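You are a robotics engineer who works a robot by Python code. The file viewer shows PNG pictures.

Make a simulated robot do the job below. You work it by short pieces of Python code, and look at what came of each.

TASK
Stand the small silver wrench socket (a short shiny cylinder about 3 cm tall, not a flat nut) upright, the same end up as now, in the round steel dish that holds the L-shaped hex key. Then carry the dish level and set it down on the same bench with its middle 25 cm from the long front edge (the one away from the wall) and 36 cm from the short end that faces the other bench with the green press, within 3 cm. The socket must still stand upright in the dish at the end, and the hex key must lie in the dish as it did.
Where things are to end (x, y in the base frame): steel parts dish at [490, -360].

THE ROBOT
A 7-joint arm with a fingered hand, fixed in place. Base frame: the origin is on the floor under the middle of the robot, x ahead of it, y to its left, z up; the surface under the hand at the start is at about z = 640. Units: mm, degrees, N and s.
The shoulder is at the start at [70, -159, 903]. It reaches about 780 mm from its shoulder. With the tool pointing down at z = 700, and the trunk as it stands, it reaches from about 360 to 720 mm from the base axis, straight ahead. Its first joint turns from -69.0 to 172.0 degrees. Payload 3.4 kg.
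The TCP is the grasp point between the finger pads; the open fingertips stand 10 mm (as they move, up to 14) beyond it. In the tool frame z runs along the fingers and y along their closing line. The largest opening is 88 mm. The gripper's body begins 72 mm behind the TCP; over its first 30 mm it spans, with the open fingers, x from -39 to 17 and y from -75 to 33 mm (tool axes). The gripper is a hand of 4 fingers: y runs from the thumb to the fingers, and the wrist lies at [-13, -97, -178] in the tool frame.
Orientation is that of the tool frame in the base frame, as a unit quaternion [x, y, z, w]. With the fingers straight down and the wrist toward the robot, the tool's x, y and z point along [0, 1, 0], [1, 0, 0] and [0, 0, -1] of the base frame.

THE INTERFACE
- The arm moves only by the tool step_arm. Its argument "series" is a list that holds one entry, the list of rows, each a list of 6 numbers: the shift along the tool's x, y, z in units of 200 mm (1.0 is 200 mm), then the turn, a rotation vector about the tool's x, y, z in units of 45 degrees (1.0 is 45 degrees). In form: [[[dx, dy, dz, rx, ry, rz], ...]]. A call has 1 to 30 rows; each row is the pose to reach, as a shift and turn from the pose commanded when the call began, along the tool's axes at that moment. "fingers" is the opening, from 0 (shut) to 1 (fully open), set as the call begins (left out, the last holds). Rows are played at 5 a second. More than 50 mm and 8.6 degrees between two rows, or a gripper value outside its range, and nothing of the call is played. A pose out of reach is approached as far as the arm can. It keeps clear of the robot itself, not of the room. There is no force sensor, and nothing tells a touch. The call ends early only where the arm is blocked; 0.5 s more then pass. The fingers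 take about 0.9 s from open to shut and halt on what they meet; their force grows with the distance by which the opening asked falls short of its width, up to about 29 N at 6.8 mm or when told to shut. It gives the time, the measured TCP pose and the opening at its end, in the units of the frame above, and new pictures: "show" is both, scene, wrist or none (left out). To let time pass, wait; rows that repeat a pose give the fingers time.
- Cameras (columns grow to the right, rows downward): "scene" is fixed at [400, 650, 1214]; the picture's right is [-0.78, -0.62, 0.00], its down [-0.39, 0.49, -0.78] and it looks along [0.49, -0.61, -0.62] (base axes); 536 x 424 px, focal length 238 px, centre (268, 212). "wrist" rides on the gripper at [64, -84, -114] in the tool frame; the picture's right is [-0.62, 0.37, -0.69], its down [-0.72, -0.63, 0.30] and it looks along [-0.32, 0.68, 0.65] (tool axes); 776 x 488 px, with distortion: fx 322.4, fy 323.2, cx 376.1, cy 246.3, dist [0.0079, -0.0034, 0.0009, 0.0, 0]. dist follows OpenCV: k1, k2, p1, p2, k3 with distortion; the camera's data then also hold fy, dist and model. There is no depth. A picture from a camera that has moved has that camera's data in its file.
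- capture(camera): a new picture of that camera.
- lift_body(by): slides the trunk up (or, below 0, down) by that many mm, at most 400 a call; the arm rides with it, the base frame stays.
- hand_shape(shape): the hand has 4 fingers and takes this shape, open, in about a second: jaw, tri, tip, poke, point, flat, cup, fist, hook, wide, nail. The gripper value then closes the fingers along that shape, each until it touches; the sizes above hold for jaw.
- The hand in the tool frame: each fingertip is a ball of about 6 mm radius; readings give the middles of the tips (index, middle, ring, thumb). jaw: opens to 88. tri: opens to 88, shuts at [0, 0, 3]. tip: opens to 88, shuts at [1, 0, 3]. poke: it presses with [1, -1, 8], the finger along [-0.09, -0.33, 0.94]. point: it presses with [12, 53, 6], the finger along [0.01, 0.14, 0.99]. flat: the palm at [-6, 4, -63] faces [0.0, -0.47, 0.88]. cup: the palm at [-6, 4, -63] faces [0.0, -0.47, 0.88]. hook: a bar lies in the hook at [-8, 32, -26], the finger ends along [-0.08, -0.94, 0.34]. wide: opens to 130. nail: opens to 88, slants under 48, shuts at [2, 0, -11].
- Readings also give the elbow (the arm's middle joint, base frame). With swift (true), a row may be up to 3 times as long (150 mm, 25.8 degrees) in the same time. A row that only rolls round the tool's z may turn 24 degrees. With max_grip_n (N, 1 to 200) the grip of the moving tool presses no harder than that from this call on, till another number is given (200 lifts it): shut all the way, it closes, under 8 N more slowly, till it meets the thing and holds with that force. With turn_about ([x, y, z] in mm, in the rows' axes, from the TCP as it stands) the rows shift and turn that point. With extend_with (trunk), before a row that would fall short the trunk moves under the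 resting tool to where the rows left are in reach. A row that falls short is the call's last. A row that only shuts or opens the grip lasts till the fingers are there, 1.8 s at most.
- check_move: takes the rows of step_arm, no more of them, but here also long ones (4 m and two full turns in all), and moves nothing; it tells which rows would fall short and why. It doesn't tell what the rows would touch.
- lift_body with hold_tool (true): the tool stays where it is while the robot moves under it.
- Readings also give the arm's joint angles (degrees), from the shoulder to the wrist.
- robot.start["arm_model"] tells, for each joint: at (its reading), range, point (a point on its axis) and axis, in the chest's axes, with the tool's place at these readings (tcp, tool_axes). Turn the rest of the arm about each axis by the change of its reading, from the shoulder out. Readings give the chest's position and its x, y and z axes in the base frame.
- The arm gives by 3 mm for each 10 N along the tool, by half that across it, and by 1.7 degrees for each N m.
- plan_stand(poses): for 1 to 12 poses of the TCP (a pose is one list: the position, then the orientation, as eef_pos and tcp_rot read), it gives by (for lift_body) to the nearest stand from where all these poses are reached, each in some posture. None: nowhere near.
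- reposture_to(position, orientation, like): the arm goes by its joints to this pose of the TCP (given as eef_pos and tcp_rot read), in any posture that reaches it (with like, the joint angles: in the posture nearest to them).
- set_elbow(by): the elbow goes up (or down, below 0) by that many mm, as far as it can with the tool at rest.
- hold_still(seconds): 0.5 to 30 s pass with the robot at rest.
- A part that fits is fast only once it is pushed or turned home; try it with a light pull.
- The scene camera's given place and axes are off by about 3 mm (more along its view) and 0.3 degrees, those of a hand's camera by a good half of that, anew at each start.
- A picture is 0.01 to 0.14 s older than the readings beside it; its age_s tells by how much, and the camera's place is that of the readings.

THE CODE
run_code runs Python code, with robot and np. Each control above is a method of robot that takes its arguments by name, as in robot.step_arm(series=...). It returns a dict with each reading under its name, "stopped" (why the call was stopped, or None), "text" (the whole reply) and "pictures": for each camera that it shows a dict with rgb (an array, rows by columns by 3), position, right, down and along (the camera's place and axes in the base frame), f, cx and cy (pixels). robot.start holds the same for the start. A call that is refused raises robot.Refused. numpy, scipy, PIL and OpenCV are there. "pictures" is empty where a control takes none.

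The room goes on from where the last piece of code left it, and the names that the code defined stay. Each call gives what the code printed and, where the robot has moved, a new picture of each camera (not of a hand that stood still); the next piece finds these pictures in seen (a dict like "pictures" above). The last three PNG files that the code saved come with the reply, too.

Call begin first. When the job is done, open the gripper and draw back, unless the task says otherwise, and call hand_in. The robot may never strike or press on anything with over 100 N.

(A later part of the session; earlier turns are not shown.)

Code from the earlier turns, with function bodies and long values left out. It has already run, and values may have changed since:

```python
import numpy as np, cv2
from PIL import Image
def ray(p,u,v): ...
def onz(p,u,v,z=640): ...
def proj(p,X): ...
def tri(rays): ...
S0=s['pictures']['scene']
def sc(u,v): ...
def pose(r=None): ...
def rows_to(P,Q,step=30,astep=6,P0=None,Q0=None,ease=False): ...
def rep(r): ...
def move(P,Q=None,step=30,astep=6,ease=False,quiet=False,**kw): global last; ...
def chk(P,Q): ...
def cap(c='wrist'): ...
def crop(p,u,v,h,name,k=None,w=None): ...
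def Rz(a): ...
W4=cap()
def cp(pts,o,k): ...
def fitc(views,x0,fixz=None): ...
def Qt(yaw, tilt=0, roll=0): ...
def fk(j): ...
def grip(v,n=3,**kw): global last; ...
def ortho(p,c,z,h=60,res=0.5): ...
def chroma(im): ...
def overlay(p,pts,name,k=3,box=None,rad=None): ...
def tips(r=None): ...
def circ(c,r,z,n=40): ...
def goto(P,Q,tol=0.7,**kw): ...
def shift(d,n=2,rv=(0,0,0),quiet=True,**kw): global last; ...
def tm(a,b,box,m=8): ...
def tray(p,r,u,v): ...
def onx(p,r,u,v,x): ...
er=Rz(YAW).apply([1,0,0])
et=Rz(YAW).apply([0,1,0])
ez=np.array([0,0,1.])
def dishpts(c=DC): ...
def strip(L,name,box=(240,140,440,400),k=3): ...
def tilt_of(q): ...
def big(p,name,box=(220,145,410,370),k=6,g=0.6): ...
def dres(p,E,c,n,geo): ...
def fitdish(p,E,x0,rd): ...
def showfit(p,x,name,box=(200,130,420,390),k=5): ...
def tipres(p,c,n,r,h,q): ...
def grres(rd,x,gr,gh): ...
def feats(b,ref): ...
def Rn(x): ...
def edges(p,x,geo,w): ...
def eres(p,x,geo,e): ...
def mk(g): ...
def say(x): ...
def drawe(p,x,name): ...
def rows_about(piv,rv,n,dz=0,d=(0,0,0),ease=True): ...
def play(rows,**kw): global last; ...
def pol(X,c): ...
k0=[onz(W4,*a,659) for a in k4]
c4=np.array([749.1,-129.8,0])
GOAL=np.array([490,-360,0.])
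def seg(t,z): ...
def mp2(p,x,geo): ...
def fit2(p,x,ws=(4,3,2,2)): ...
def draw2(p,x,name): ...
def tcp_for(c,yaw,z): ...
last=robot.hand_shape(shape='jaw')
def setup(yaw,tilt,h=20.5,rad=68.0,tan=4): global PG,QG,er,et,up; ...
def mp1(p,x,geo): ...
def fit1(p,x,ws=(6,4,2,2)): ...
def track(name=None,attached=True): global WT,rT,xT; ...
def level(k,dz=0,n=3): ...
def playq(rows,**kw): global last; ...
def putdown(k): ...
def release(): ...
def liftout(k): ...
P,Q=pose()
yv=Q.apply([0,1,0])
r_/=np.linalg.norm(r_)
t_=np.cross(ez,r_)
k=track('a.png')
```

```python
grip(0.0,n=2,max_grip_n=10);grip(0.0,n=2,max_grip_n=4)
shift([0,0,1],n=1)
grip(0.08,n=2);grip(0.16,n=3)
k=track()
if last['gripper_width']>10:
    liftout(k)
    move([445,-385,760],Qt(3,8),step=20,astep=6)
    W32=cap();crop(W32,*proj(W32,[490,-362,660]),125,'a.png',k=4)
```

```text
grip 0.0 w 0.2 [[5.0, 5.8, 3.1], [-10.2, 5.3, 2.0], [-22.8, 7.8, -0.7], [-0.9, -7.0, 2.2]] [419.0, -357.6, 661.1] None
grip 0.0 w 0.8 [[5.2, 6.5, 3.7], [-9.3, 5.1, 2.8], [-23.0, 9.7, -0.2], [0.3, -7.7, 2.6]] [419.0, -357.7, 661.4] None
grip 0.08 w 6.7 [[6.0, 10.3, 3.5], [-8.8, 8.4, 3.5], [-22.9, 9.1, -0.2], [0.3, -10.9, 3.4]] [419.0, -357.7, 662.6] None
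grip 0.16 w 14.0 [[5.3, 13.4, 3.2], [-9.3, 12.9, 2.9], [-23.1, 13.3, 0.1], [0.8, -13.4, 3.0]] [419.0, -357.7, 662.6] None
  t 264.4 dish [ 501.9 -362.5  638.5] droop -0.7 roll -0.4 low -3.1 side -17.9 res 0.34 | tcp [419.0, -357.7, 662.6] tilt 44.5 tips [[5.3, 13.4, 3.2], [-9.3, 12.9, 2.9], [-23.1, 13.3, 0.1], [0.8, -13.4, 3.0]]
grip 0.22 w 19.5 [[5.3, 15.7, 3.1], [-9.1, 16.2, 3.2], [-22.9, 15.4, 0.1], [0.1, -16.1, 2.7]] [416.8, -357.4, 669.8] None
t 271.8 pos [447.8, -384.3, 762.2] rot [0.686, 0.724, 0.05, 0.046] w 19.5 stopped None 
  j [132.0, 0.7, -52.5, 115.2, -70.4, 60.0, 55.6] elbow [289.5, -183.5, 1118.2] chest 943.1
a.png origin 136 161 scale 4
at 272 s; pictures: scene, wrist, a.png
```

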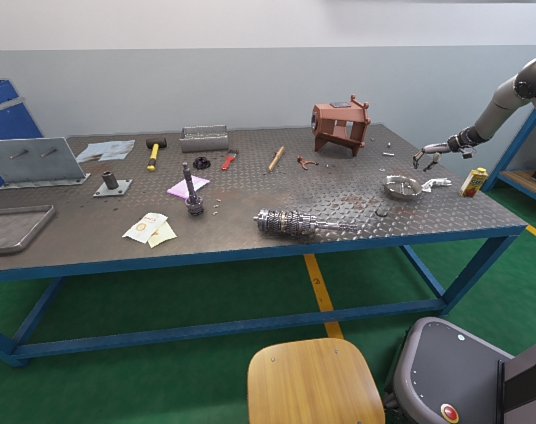

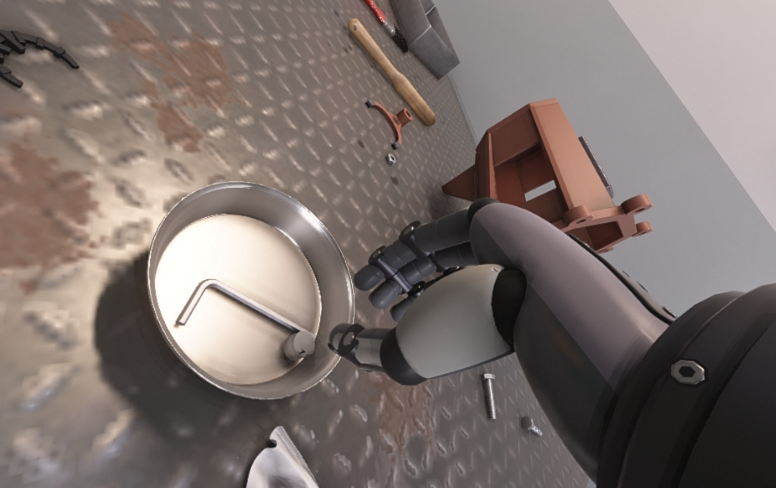

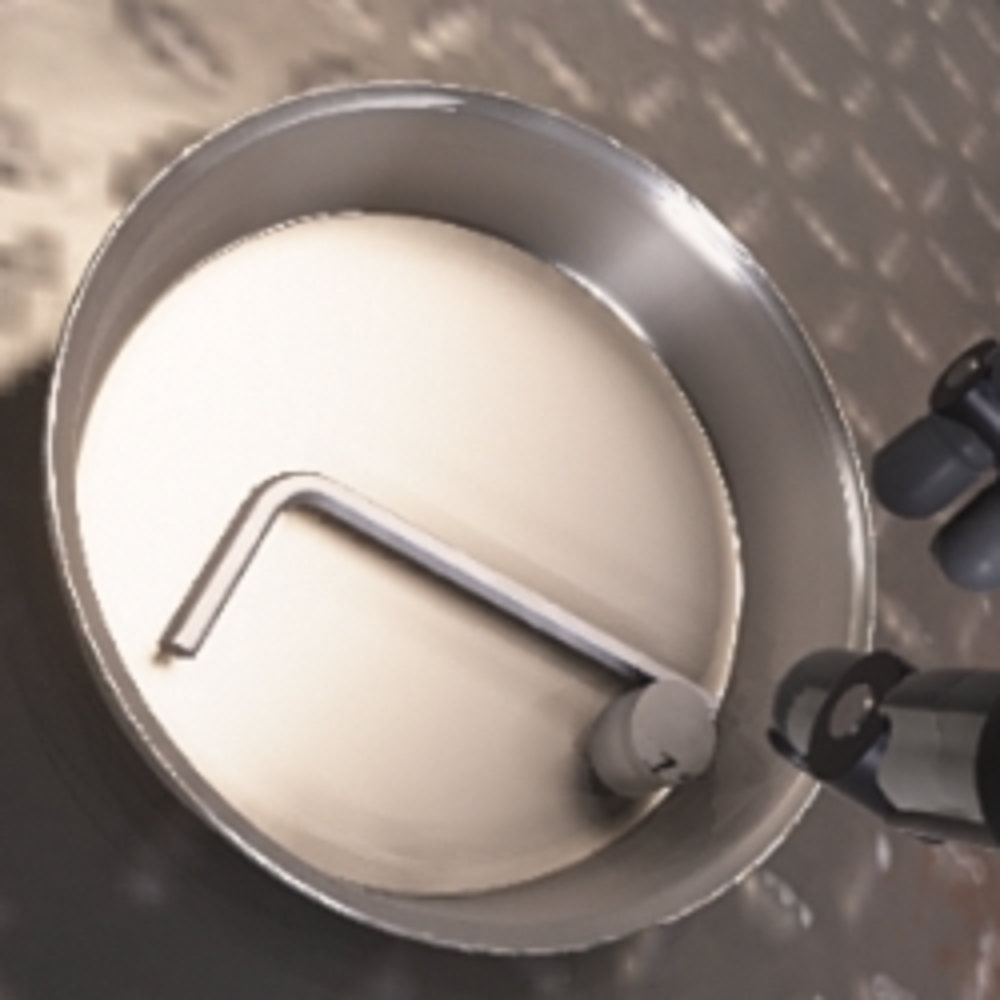

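```python
o=(136,161)
rim32=cp([(400,80),(280,100),(160,178),(75,300),(44,450),(65,590),(130,735),(240,860),(380,930),(525,955),(660,930),(770,860),(874,620),(870,500),(825,365),(745,240),(630,145),(520,98)],o,4)
d=fitc([(W32,rim32)],[490,-360,75,682],fixz=682.5);print(d);DC=np.r_[d[0][:2],0]
k32=[onz(W32,*a,659) for a in cp([(182,645),(290,487),(715,705)],o,4)];so=onz(W32,*cp([(672,730)],o,4)[0],668)
print('key now',k32,[pol(k,DC) for k in k32],'long arm dir',pol(k32[2],k32[1]),'socket',so,pol(so,DC))
A=ortho(W4,c4,658,90,0.25);B=ortho(W32,DC,658,90,0.25);Image.fromarray(np.hstack([A,B])).save('a.png')
Q=Qt(-35,0);P=np.array([490,-400,735.])+Q.apply([-22,-30,0]);chk(P,Q)
move(P,Q,step=20,astep=6)
W33=cap();crop(W33,*proj(W33,so),60,'b.png',k=8)
```

```text
(array([ 486.8, -362. ,   75.1]), np.float64(0.5724528784196498))
key now [array([ 435.5, -341.9,  659. ]), array([ 464.3, -335.3,  659. ]), array([ 492.3, -419.9,  659. ])] [array([ 55.2, 158.6]), array([ 34.9, 130.1]), array([ 58.2, -84.6])] long arm dir [ 89.2 -71.7] socket [ 475.7 -410.9  668. ] [  50.2 -102.8]
every row is in reach
fingertips at the last pose, as now bent (base frame): [[468.0, -406.0, 730.0], [460.0, -418.0, 730.0], [452.0, -429.0, 734.0], [438.0, -392.0, 730.0]]
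t 273.8 pos [454.3, -401.8, 733.9] rot [0.887, 0.462, 0.0, 0.002] w 19.5 stopped None 
  j [129.5, -7.1, -46.1, 114.7, -63.8, 29.3, 88.9] elbow [298.5, -143.2, 1105.5] chest 942.3
b.png origin 241 233 scale 8
at 274 s; pictures: scene, wrist, a.png, b.png
```

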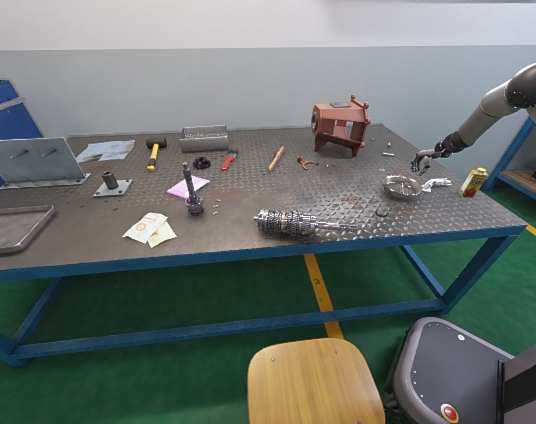

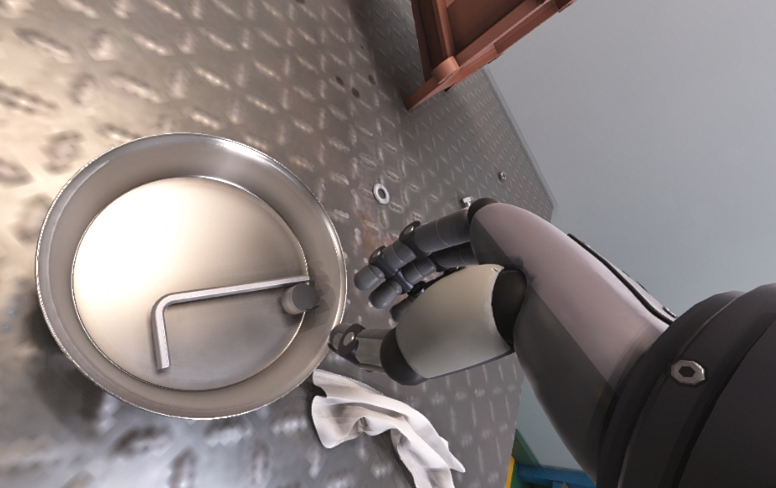

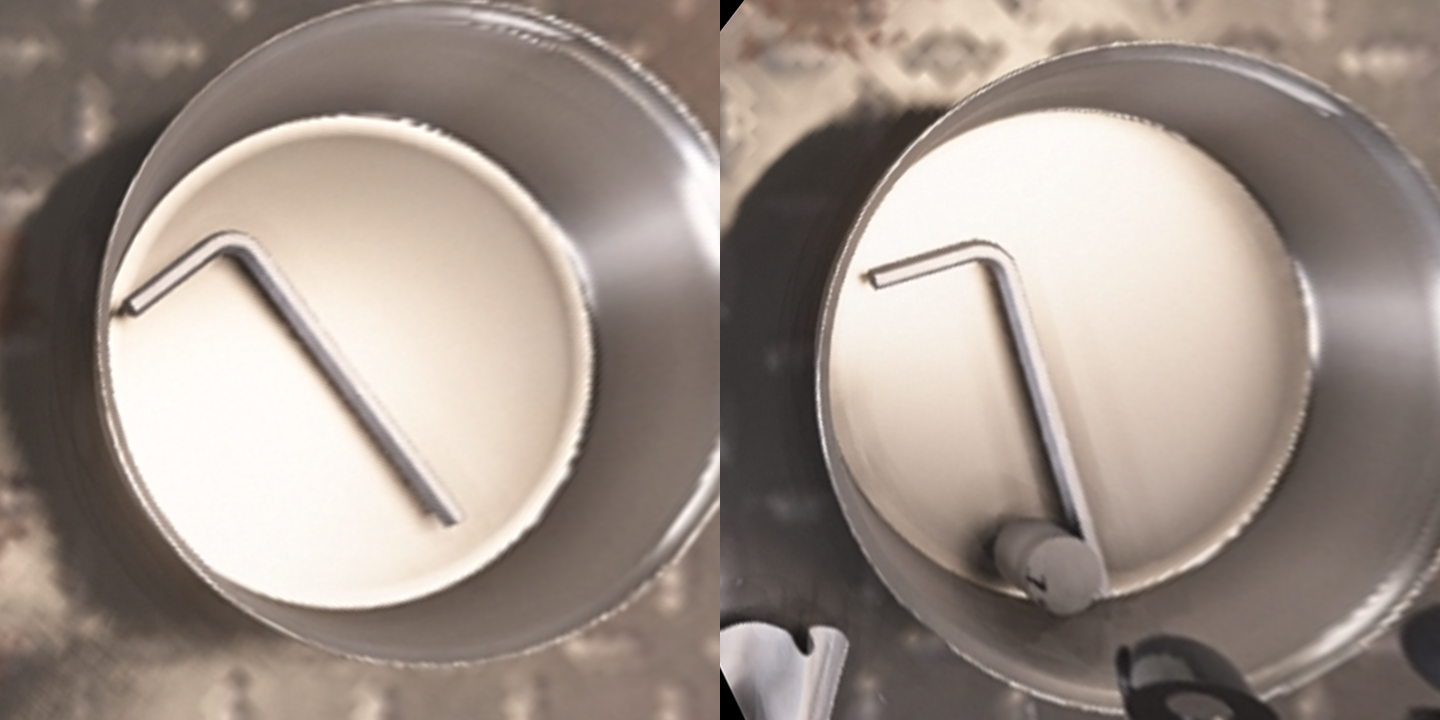

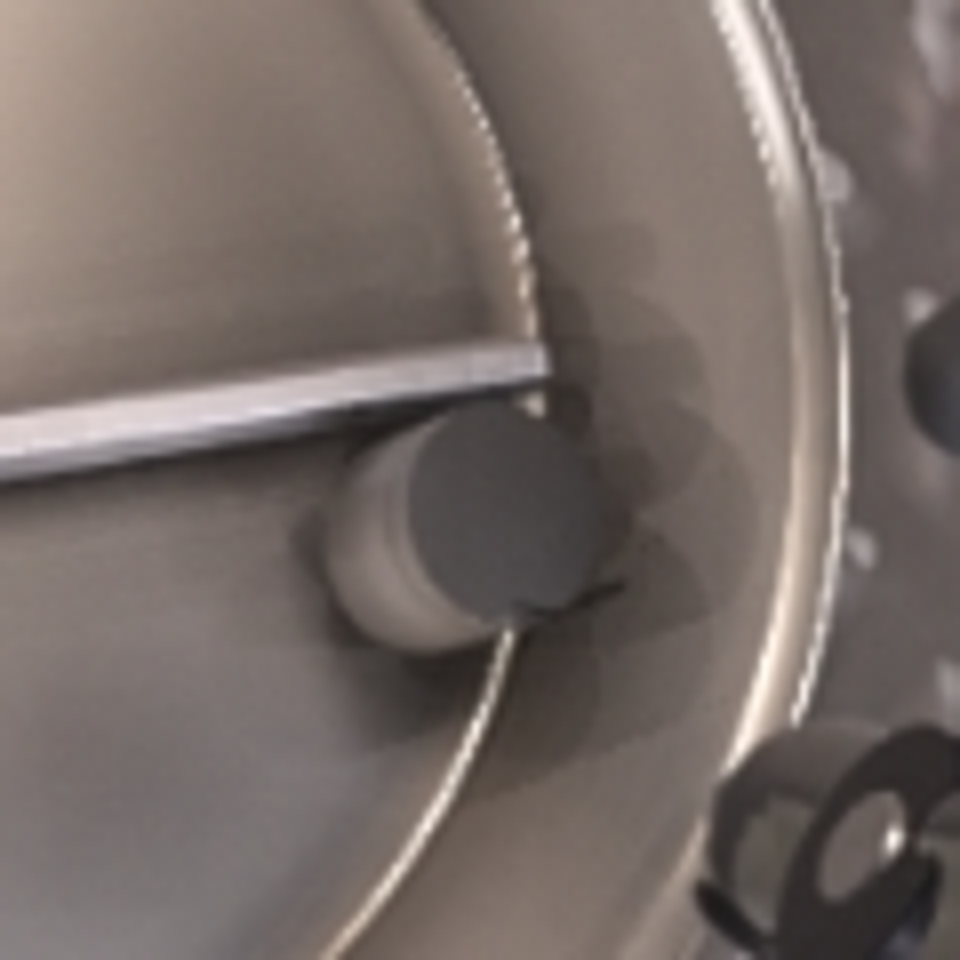

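```python
so,e=tri([ray(W32,*cp([(672,730)],(136,161),4)[0]),ray(W33,*cp([(508,512)],(241,233),8)[0])]);print(so,e)
ims=[]
for p,uv in ((W32,cp([(672,730)],(136,161),4)[0]),(W33,cp([(508,512)],(241,233),8)[0])):
    c=onz(p,*uv,668);u,v=int(uv[0]),int(uv[1])
    overlay(p,circ(c,9.4,668,24)+circ(c,9.4,654.3,24),'t.png',k=10,box=(u-35,v-30,u+30,v+35));ims.append(np.array(Image.open('t.png')))
Image.fromarray(np.hstack(ims)).save('a.png')
import os;os.remove('t.png')
kc,ke=k32[1],k32[2];kd=(ke-kc)/np.linalg.norm(ke-kc);KG=kc+26*kd;print(KG)
QK=Qt(18.3,0)
move([KG[0],KG[1],735],QK,step=20,astep=6)
last=robot.hand_shape(shape='tip');grip(0.2,n=4,max_grip_n=3)
move([KG[0],KG[1],700],QK,step=10)
W34=cap();overlay(W34,[kc,ke,KG,k32[0]]+list(tips()),'b.png',k=4,box=(170,200,450,460))
```

```text
[ 471.  -408.1  675.8] [0.599516989558499, 0.5995169895586117]
[ 472.5 -360.   659. ]
t 276.1 pos [470.9, -357.7, 733.7] rot [0.584, 0.811, 0.0, 0.001] w 19.5 stopped None 
  j [128.1, 1.5, -47.3, 104.7, -84.1, 58.4, 58.4] elbow [304.4, -187.4, 1100.2] chest 942.3
grip 0.2 w 17.1 [[-0.4, 14.1, 3.1], [-7.3, -3.1, -39.8], [-20.9, -5.8, -48.0], [0.3, -15.4, 3.3]] [470.8, -357.7, 733.6] None
t 280.6 pos [469.9, -362.2, 701.3] rot [0.584, 0.811, 0.0, 0.001] w 16.8 stopped None 
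  j [123.9, 4.4, -44.9, 103.0, -80.4, 57.0, 54.3] elbow [312.5, -198.6, 1080.0] chest 942.3
at 281 s; pictures: scene, wrist, a.png, b.png
```

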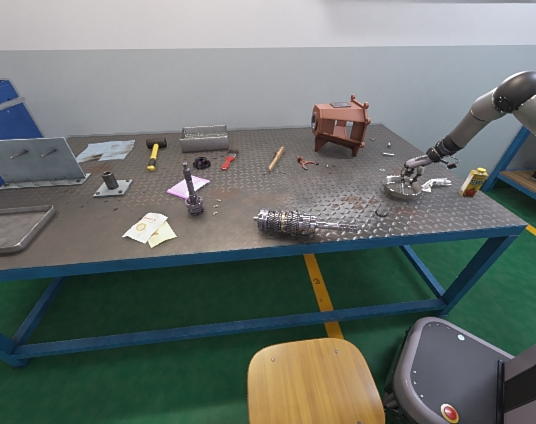

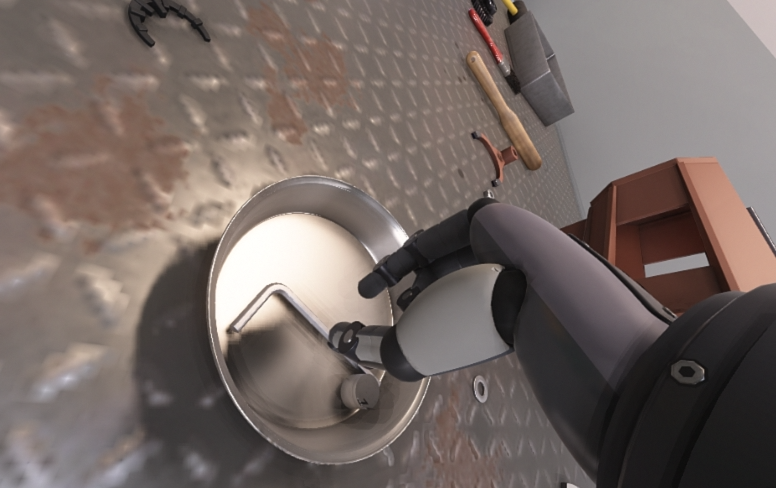

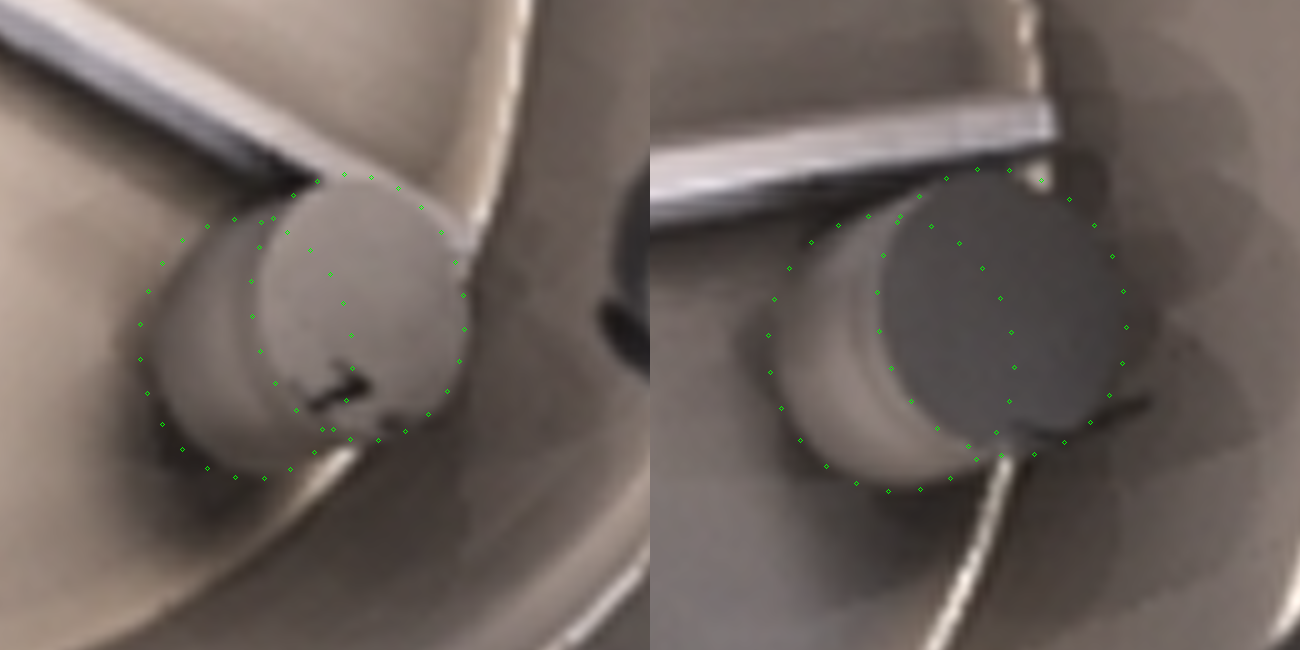

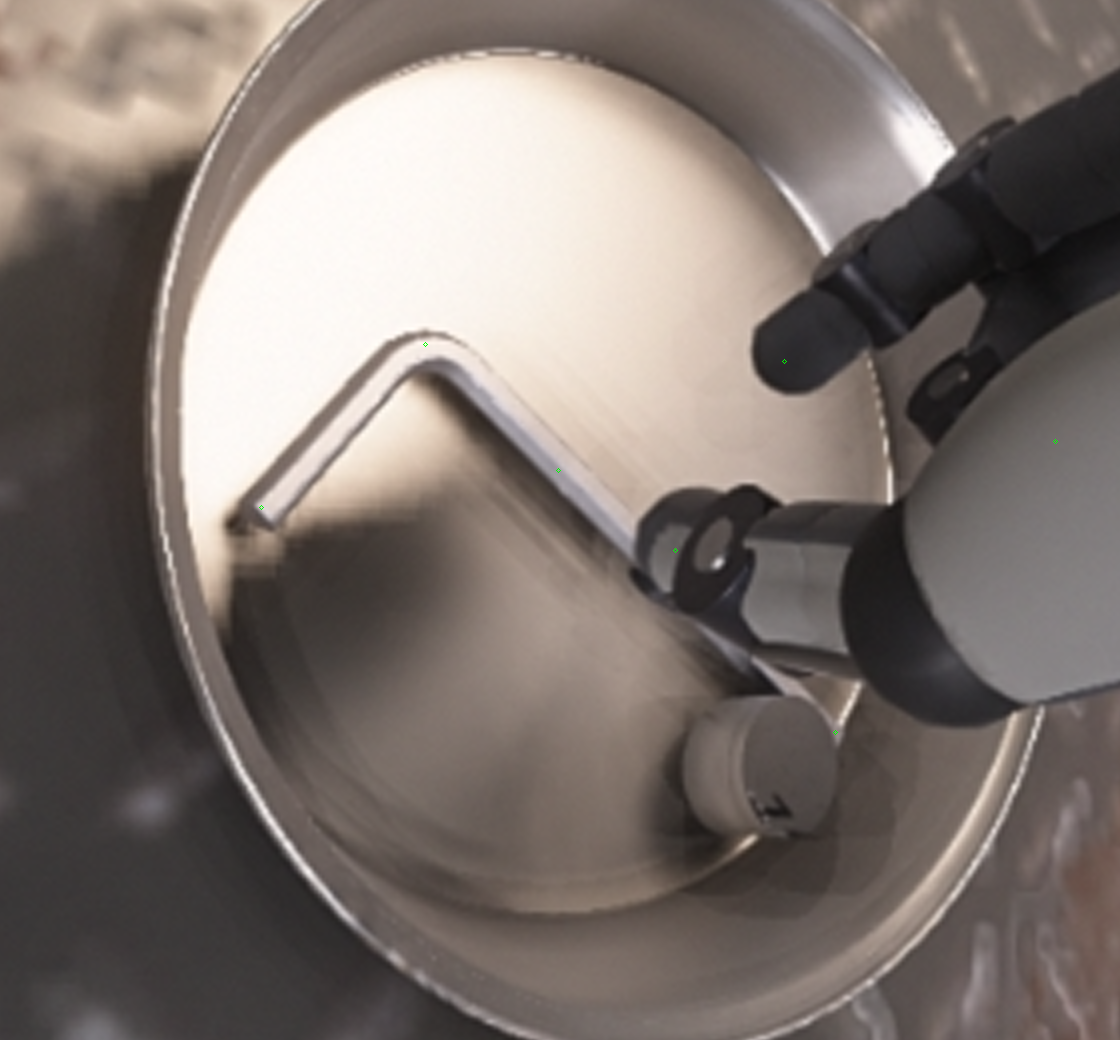

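```python
move([KG[0],KG[1],675],QK,step=7,quiet=True)
move([KG[0],KG[1],665],QK,step=4)
Wa=cap()
grip(0.0,n=6,max_grip_n=3)
Wb=cap();strip([Wa,Wb],'a.png',box=(220,210,470,430),k=3);print(tips())
```

```text
t 282.9 pos [472.7, -358.3, 665.9] rot [0.588, 0.809, -0.001, -0.002] w 16.8 stopped None 
  j [119.4, 6.4, -41.7, 101.2, -76.0, 55.2, 50.8] elbow [319.4, -207.3, 1061.2] chest 942.3
grip 0.0 w 0.0 [[1.6, 4.2, 3.4], [-6.5, -3.3, -44.3], [-21.4, -4.4, -51.6], [-0.1, -3.2, 2.7]] [472.9, -358.1, 666.2] None
[[ 476.4 -355.2  662.8]
 [ 471.9 -365.5  710.5]
 [ 475.6 -380.   717.7]
 [ 469.9 -359.2  663.5]]
at 285 s; pictures: scene, wrist, a.png
```

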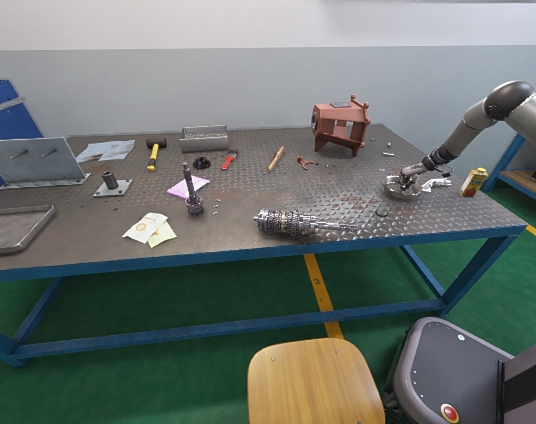

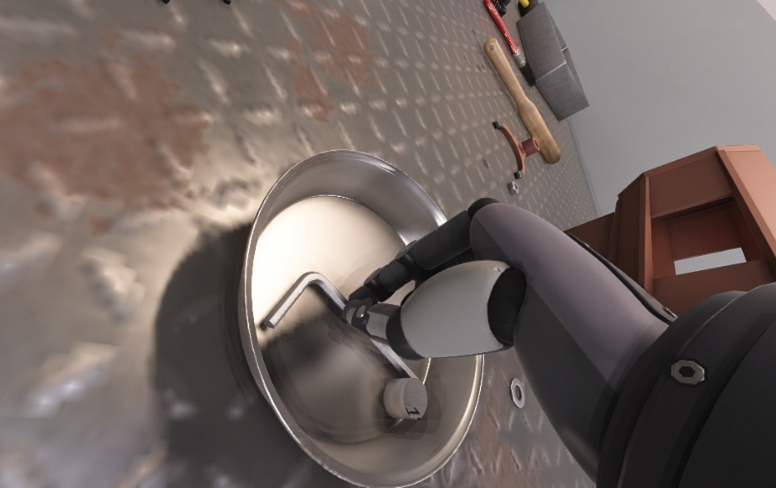

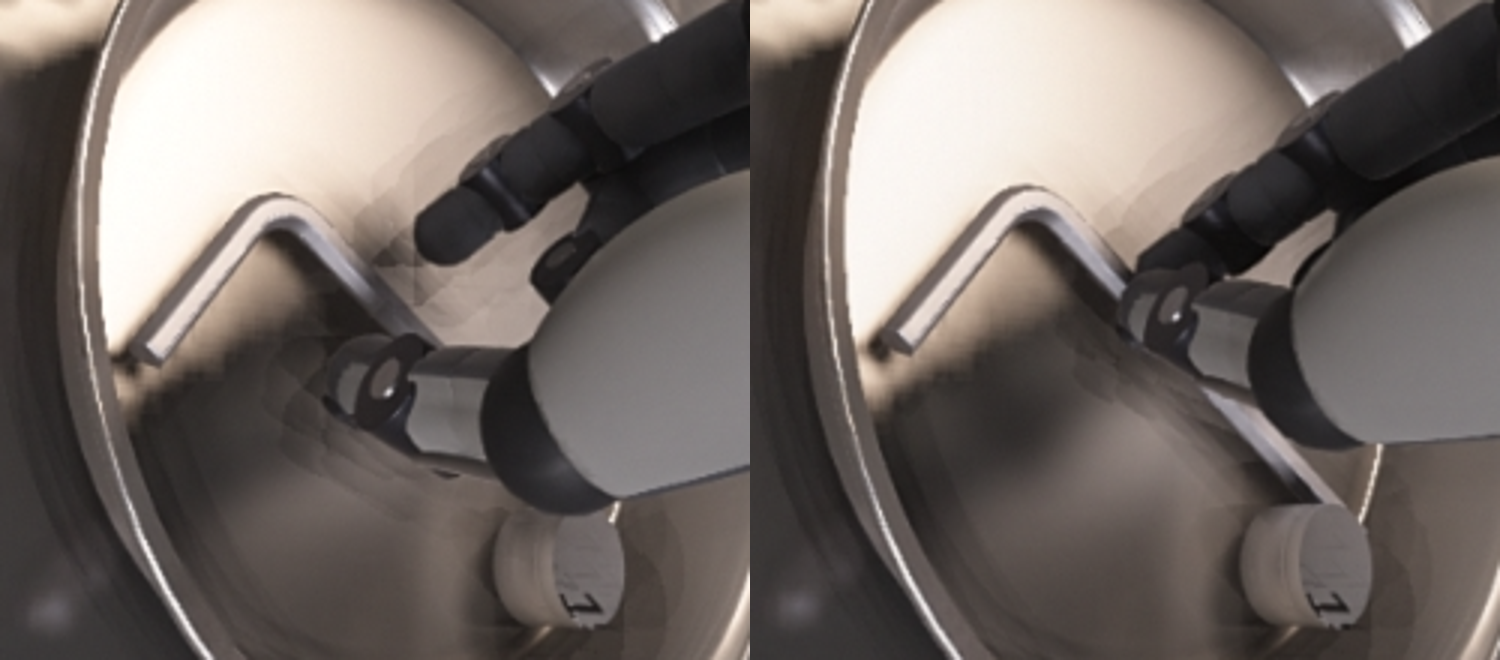

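```python
grip(0.15,n=3);shift([0,0,-2.2],n=2)
grip(0.0,n=6,max_grip_n=3);Wa=cap()
shift([1.2,5.5,0.3],n=4);Wb=cap();print(last['eef_pos'],last['fingertips'])
strip([Wa,Wb],'a.png',box=(220,210,470,430),k=3)
```

```text
grip 0.15 w 14.7 [[0.6, 11.7, 2.7], [-7.0, -3.0, -40.2], [-21.2, -6.2, -46.0], [0.0, -13.7, 1.9]] [472.4, -358.0, 665.4] None
grip 0.0 w 0.0 [[1.2, 5.0, 4.2], [-6.8, -2.8, -44.0], [-20.9, -4.7, -49.7], [-0.1, -6.3, 2.2]] [472.8, -357.7, 664.9] None
[474.3, -354.4, 664.8] [[1.2, 5.0, 4.2], [-6.8, -2.8, -44.0], [-21.0, -4.5, -50.7], [-0.1, -4.9, 2.3]]
at 290 s; pictures: scene, wrist, a.png
```

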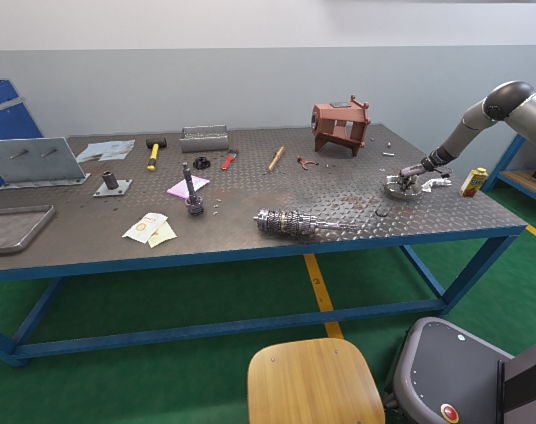

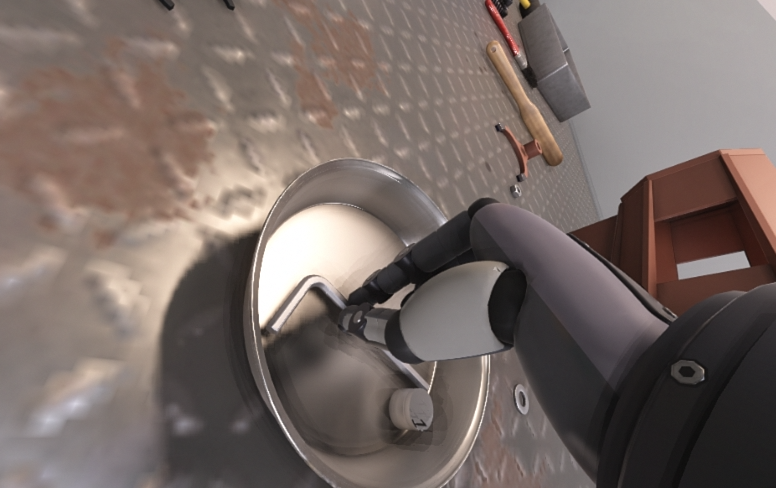

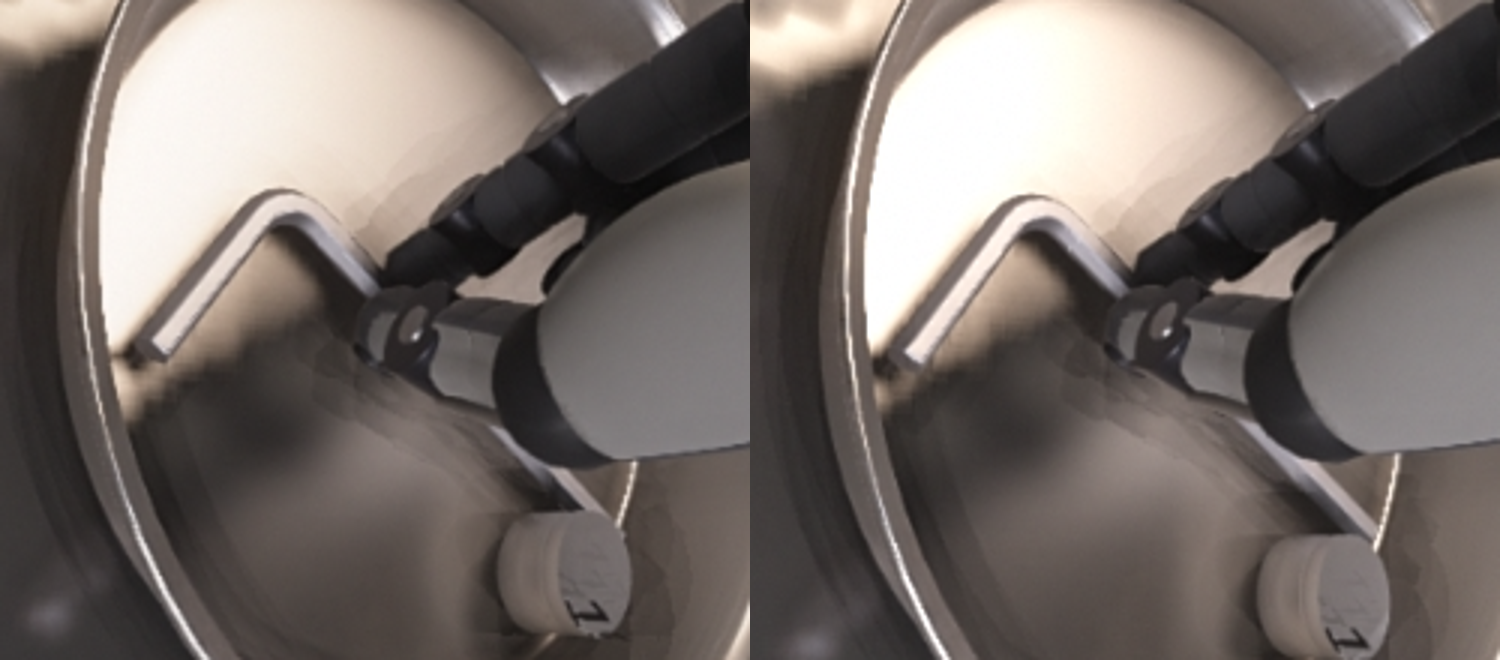

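```python
shift([0.3,8,0.3],n=5);print(last['eef_pos'],last['fingertips'])
grip(0.08,n=2);grip(0.17,n=3)
if last['gripper_width']>10:
    shift([0,0,15],n=4);shift([0,0,45],n=4)
    move([450,-392,760],Qt(3,8),step=20,astep=6)
    W35=cap();crop(W35,*proj(W35,[487,-362,660]),125,'a.png',k=4)
```

```text
[473.7, -345.9, 665.1] [[1.2, 5.0, 4.2], [-6.8, -2.8, -44.0], [-21.0, -4.5, -50.7], [1.0, -5.4, 1.6]]
grip 0.08 w 6.6 [[0.7, 10.3, 3.9], [-6.8, -2.8, -44.0], [-21.4, -4.6, -50.4], [0.4, -10.5, 3.5]] [473.7, -345.6, 664.7] None
grip 0.17 w 15.8 [[-0.4, 14.4, 3.2], [-7.5, -3.4, -40.6], [-20.6, -6.4, -47.1], [0.0, -13.6, 2.6]] [473.9, -344.4, 664.9] None
t 299.0 pos [450.0, -390.5, 762.5] rot [0.687, 0.723, 0.05, 0.051] w 13.8 stopped None 
  j [134.4, 3.5, -50.7, 114.0, -72.1, 56.6, 54.7] elbow [280.6, -196.4, 1126.2] chest 942.8
a.png origin 124 160 scale 4
at 299 s; pictures: scene, wrist, a.png
```

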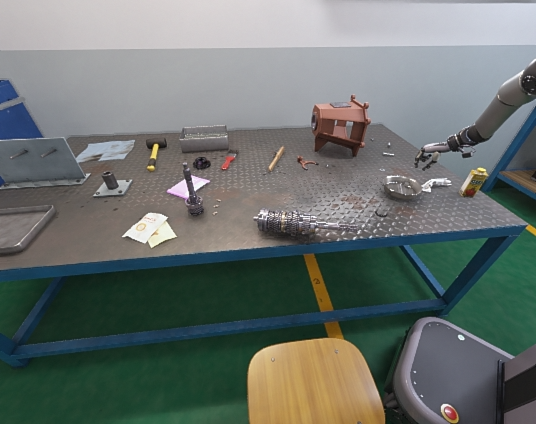

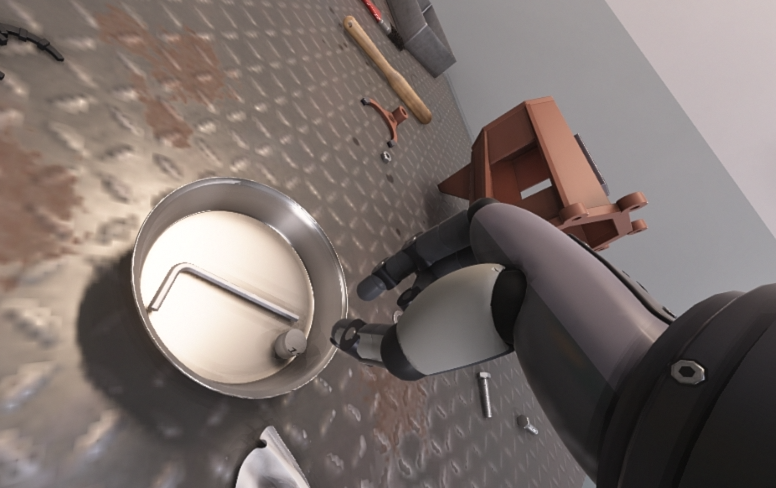

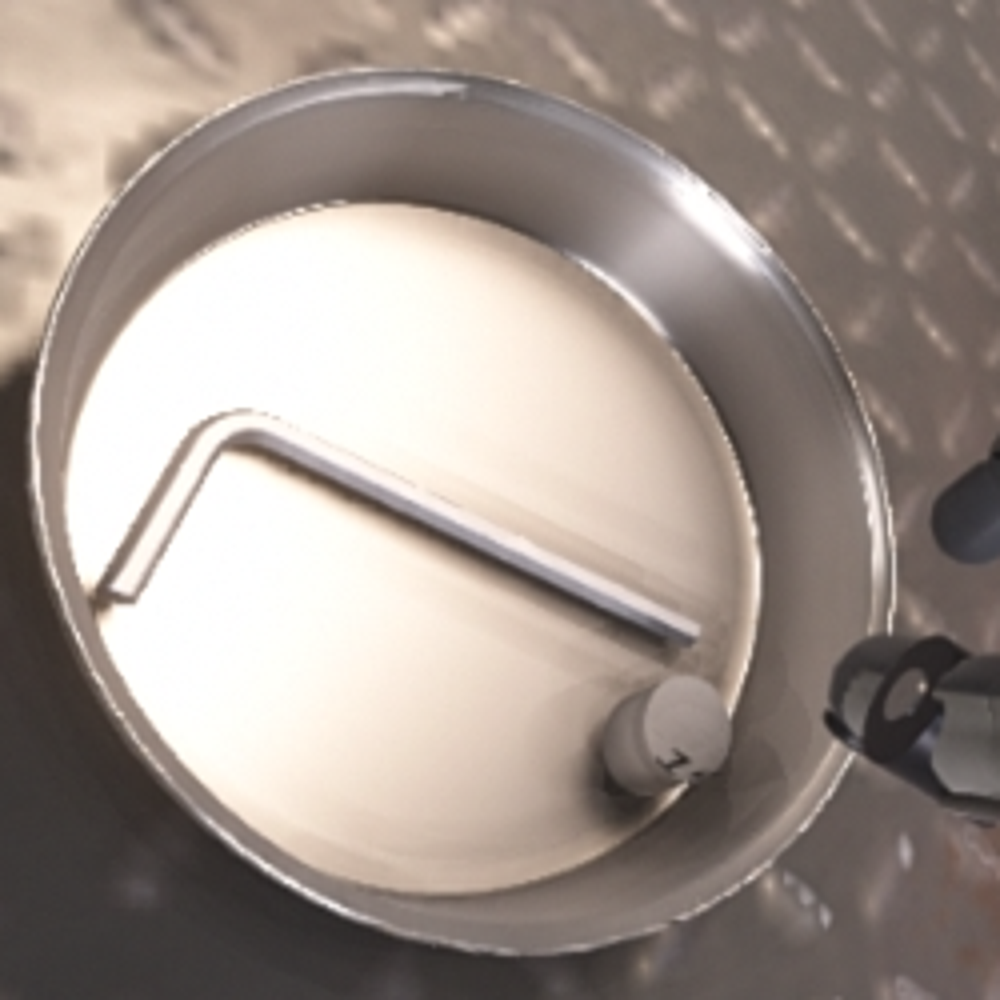

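```python
o=(124,160)
rim35=cp([(400,67),(270,88),(150,165),(62,290),(29,440),(50,590),(120,730),(235,860),(380,932),(535,955),(675,928),(785,855),(895,600),(888,490),(842,360),(760,235),(640,133),(520,85)],o,4)
d=fitc([(W35,rim35)],[490,-360,75,682],fixz=682.5);print(d);DC=np.r_[d[0][:2],0]
k35=[onz(W35,*a,659) for a in cp([(124,592),(230,425),(696,630)],o,4)];so=onz(W35,*cp([(686,726)],o,4)[0],668)
print('key now',[pol(k,DC) for k in k35],'dir',pol(k35[2],k35[1]));print('key was',[pol(k,c4) for k in k0],'dir',pol(k0[2],k0[1]));print('socket',pol(so,DC))
cF=onz(S0,*sc(1487,725),641);eF=onz(S0,*sc(0,853),641)-cF;eS=onz(S0,*sc(755,220),641)-cF
for nm,e in (('front edge',eF),('short end',eS)): print(nm,abs(np.cross(e/np.linalg.norm(e),np.r_[DC[:2],641]-cF)[2]))
move([400,-380,870],Qt(0,0),step=25)
last=robot.hand_shape(shape='jaw');grip(1.0,n=3,max_grip_n=200)
last=robot.hold_still(seconds=2)
Sf=cap('scene')
a=Image.fromarray(S0['rgb']).crop((230,90,536,260)).resize((1224,680),Image.BICUBIC);b=Image.fromarray(Sf['rgb']).crop((230,90,536,260)).resize((1224,680),Image.BICUBIC)
Image.fromarray(np.vstack([a,b])).save('a.png')
```

```text
(array([ 485.8, -362.8,   74.6]), np.float64(0.40067087687226804))
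key now [array([ 58.6, 149.5]), array([ 44.8, 120. ]), array([ 45.1, -75. ])] dir [ 89.  -67.6]
key was [array([ 58.3, 167.5]), array([ 44.5, 137.7]), array([ 46.2, -59.7])] dir [ 89.6 -51.2]
socket [  49.9 -102.1]
front edge 242.43108045414857
short end 349.19406100094653
t 300.7 pos [400.9, -380.2, 869.1] rot [0.706, 0.708, 0.003, -0.002] w 13.8 stopped None 
  j [146.1, -10.4, -63.3, 117.5, -97.4, 61.7, 79.5] elbow [238.2, -131.0, 1167.9] chest 942.8
grip 1.0 w 82.4 [[5.2, 45.7, 3.5], [-9.5, 49.6, 3.1], [-22.4, 50.2, -0.2], [0.5, -50.1, 1.3]] [400.9, -380.3, 869.0] None
at 305 s; pictures: scene, wrist, a.png
```

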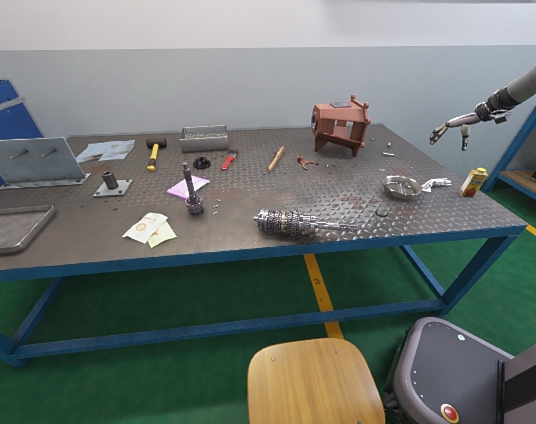

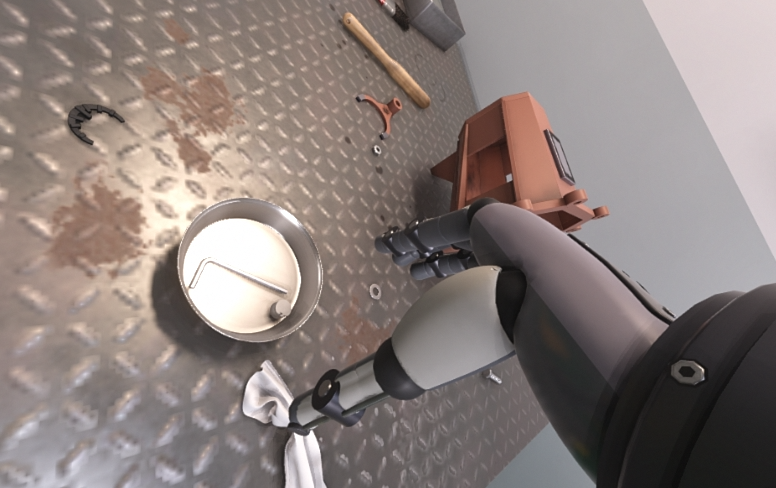

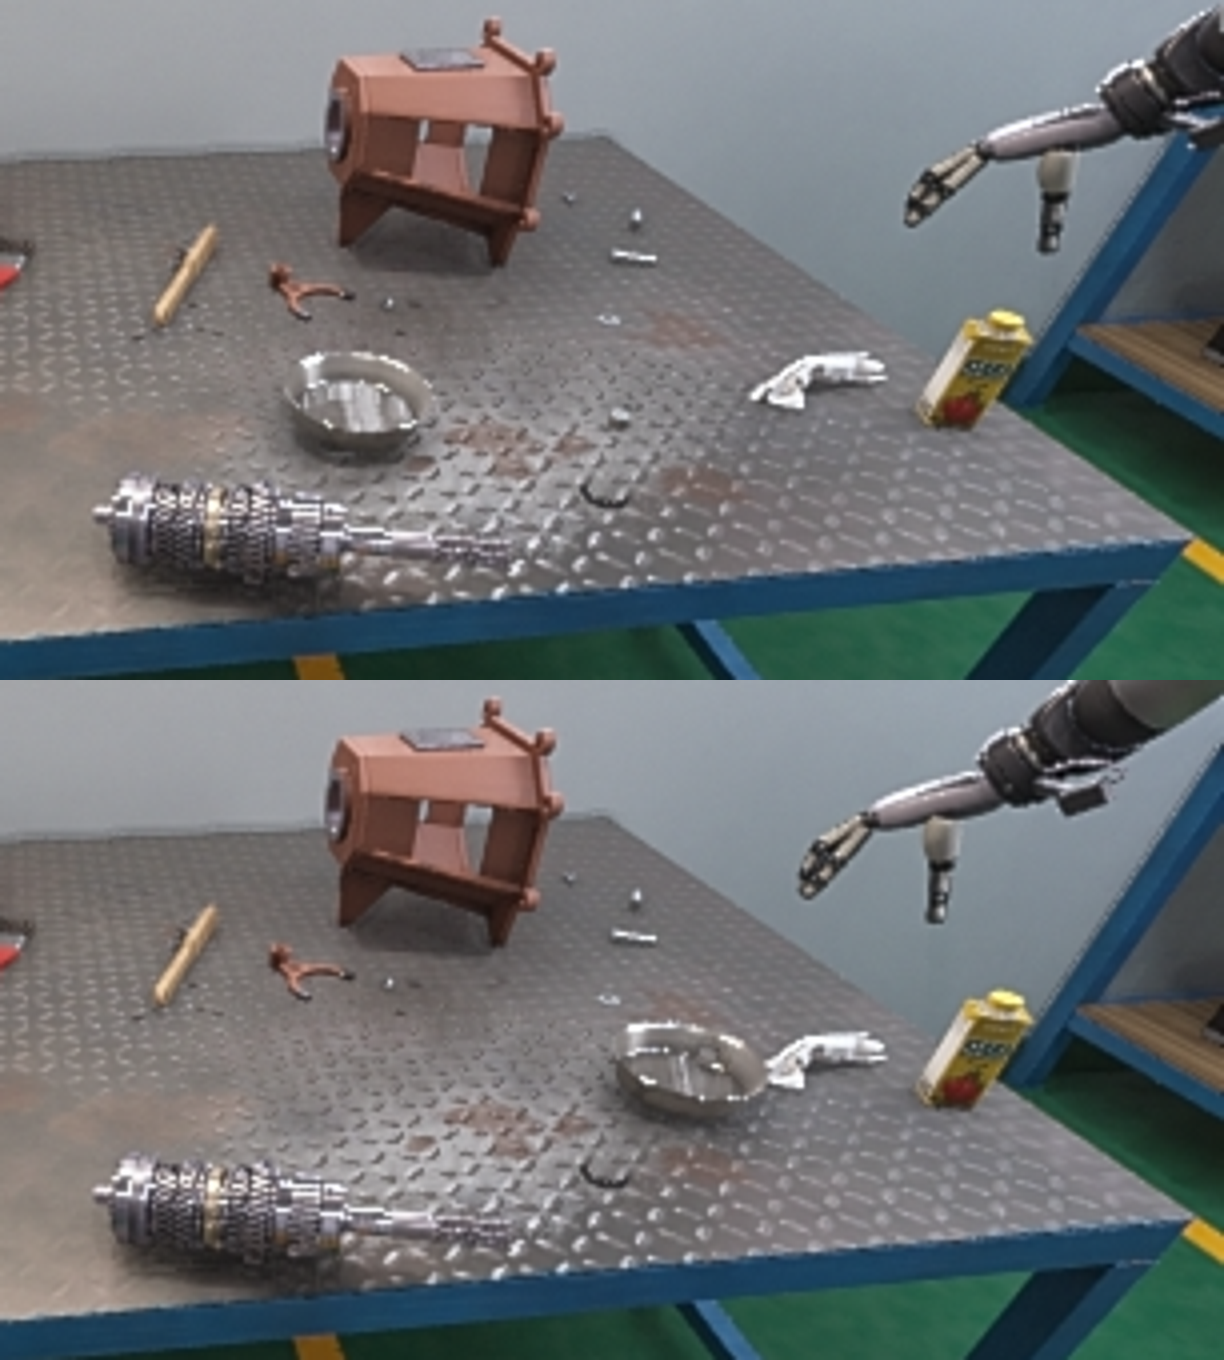

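Request:
hand_in()

```text
Handed in.
```

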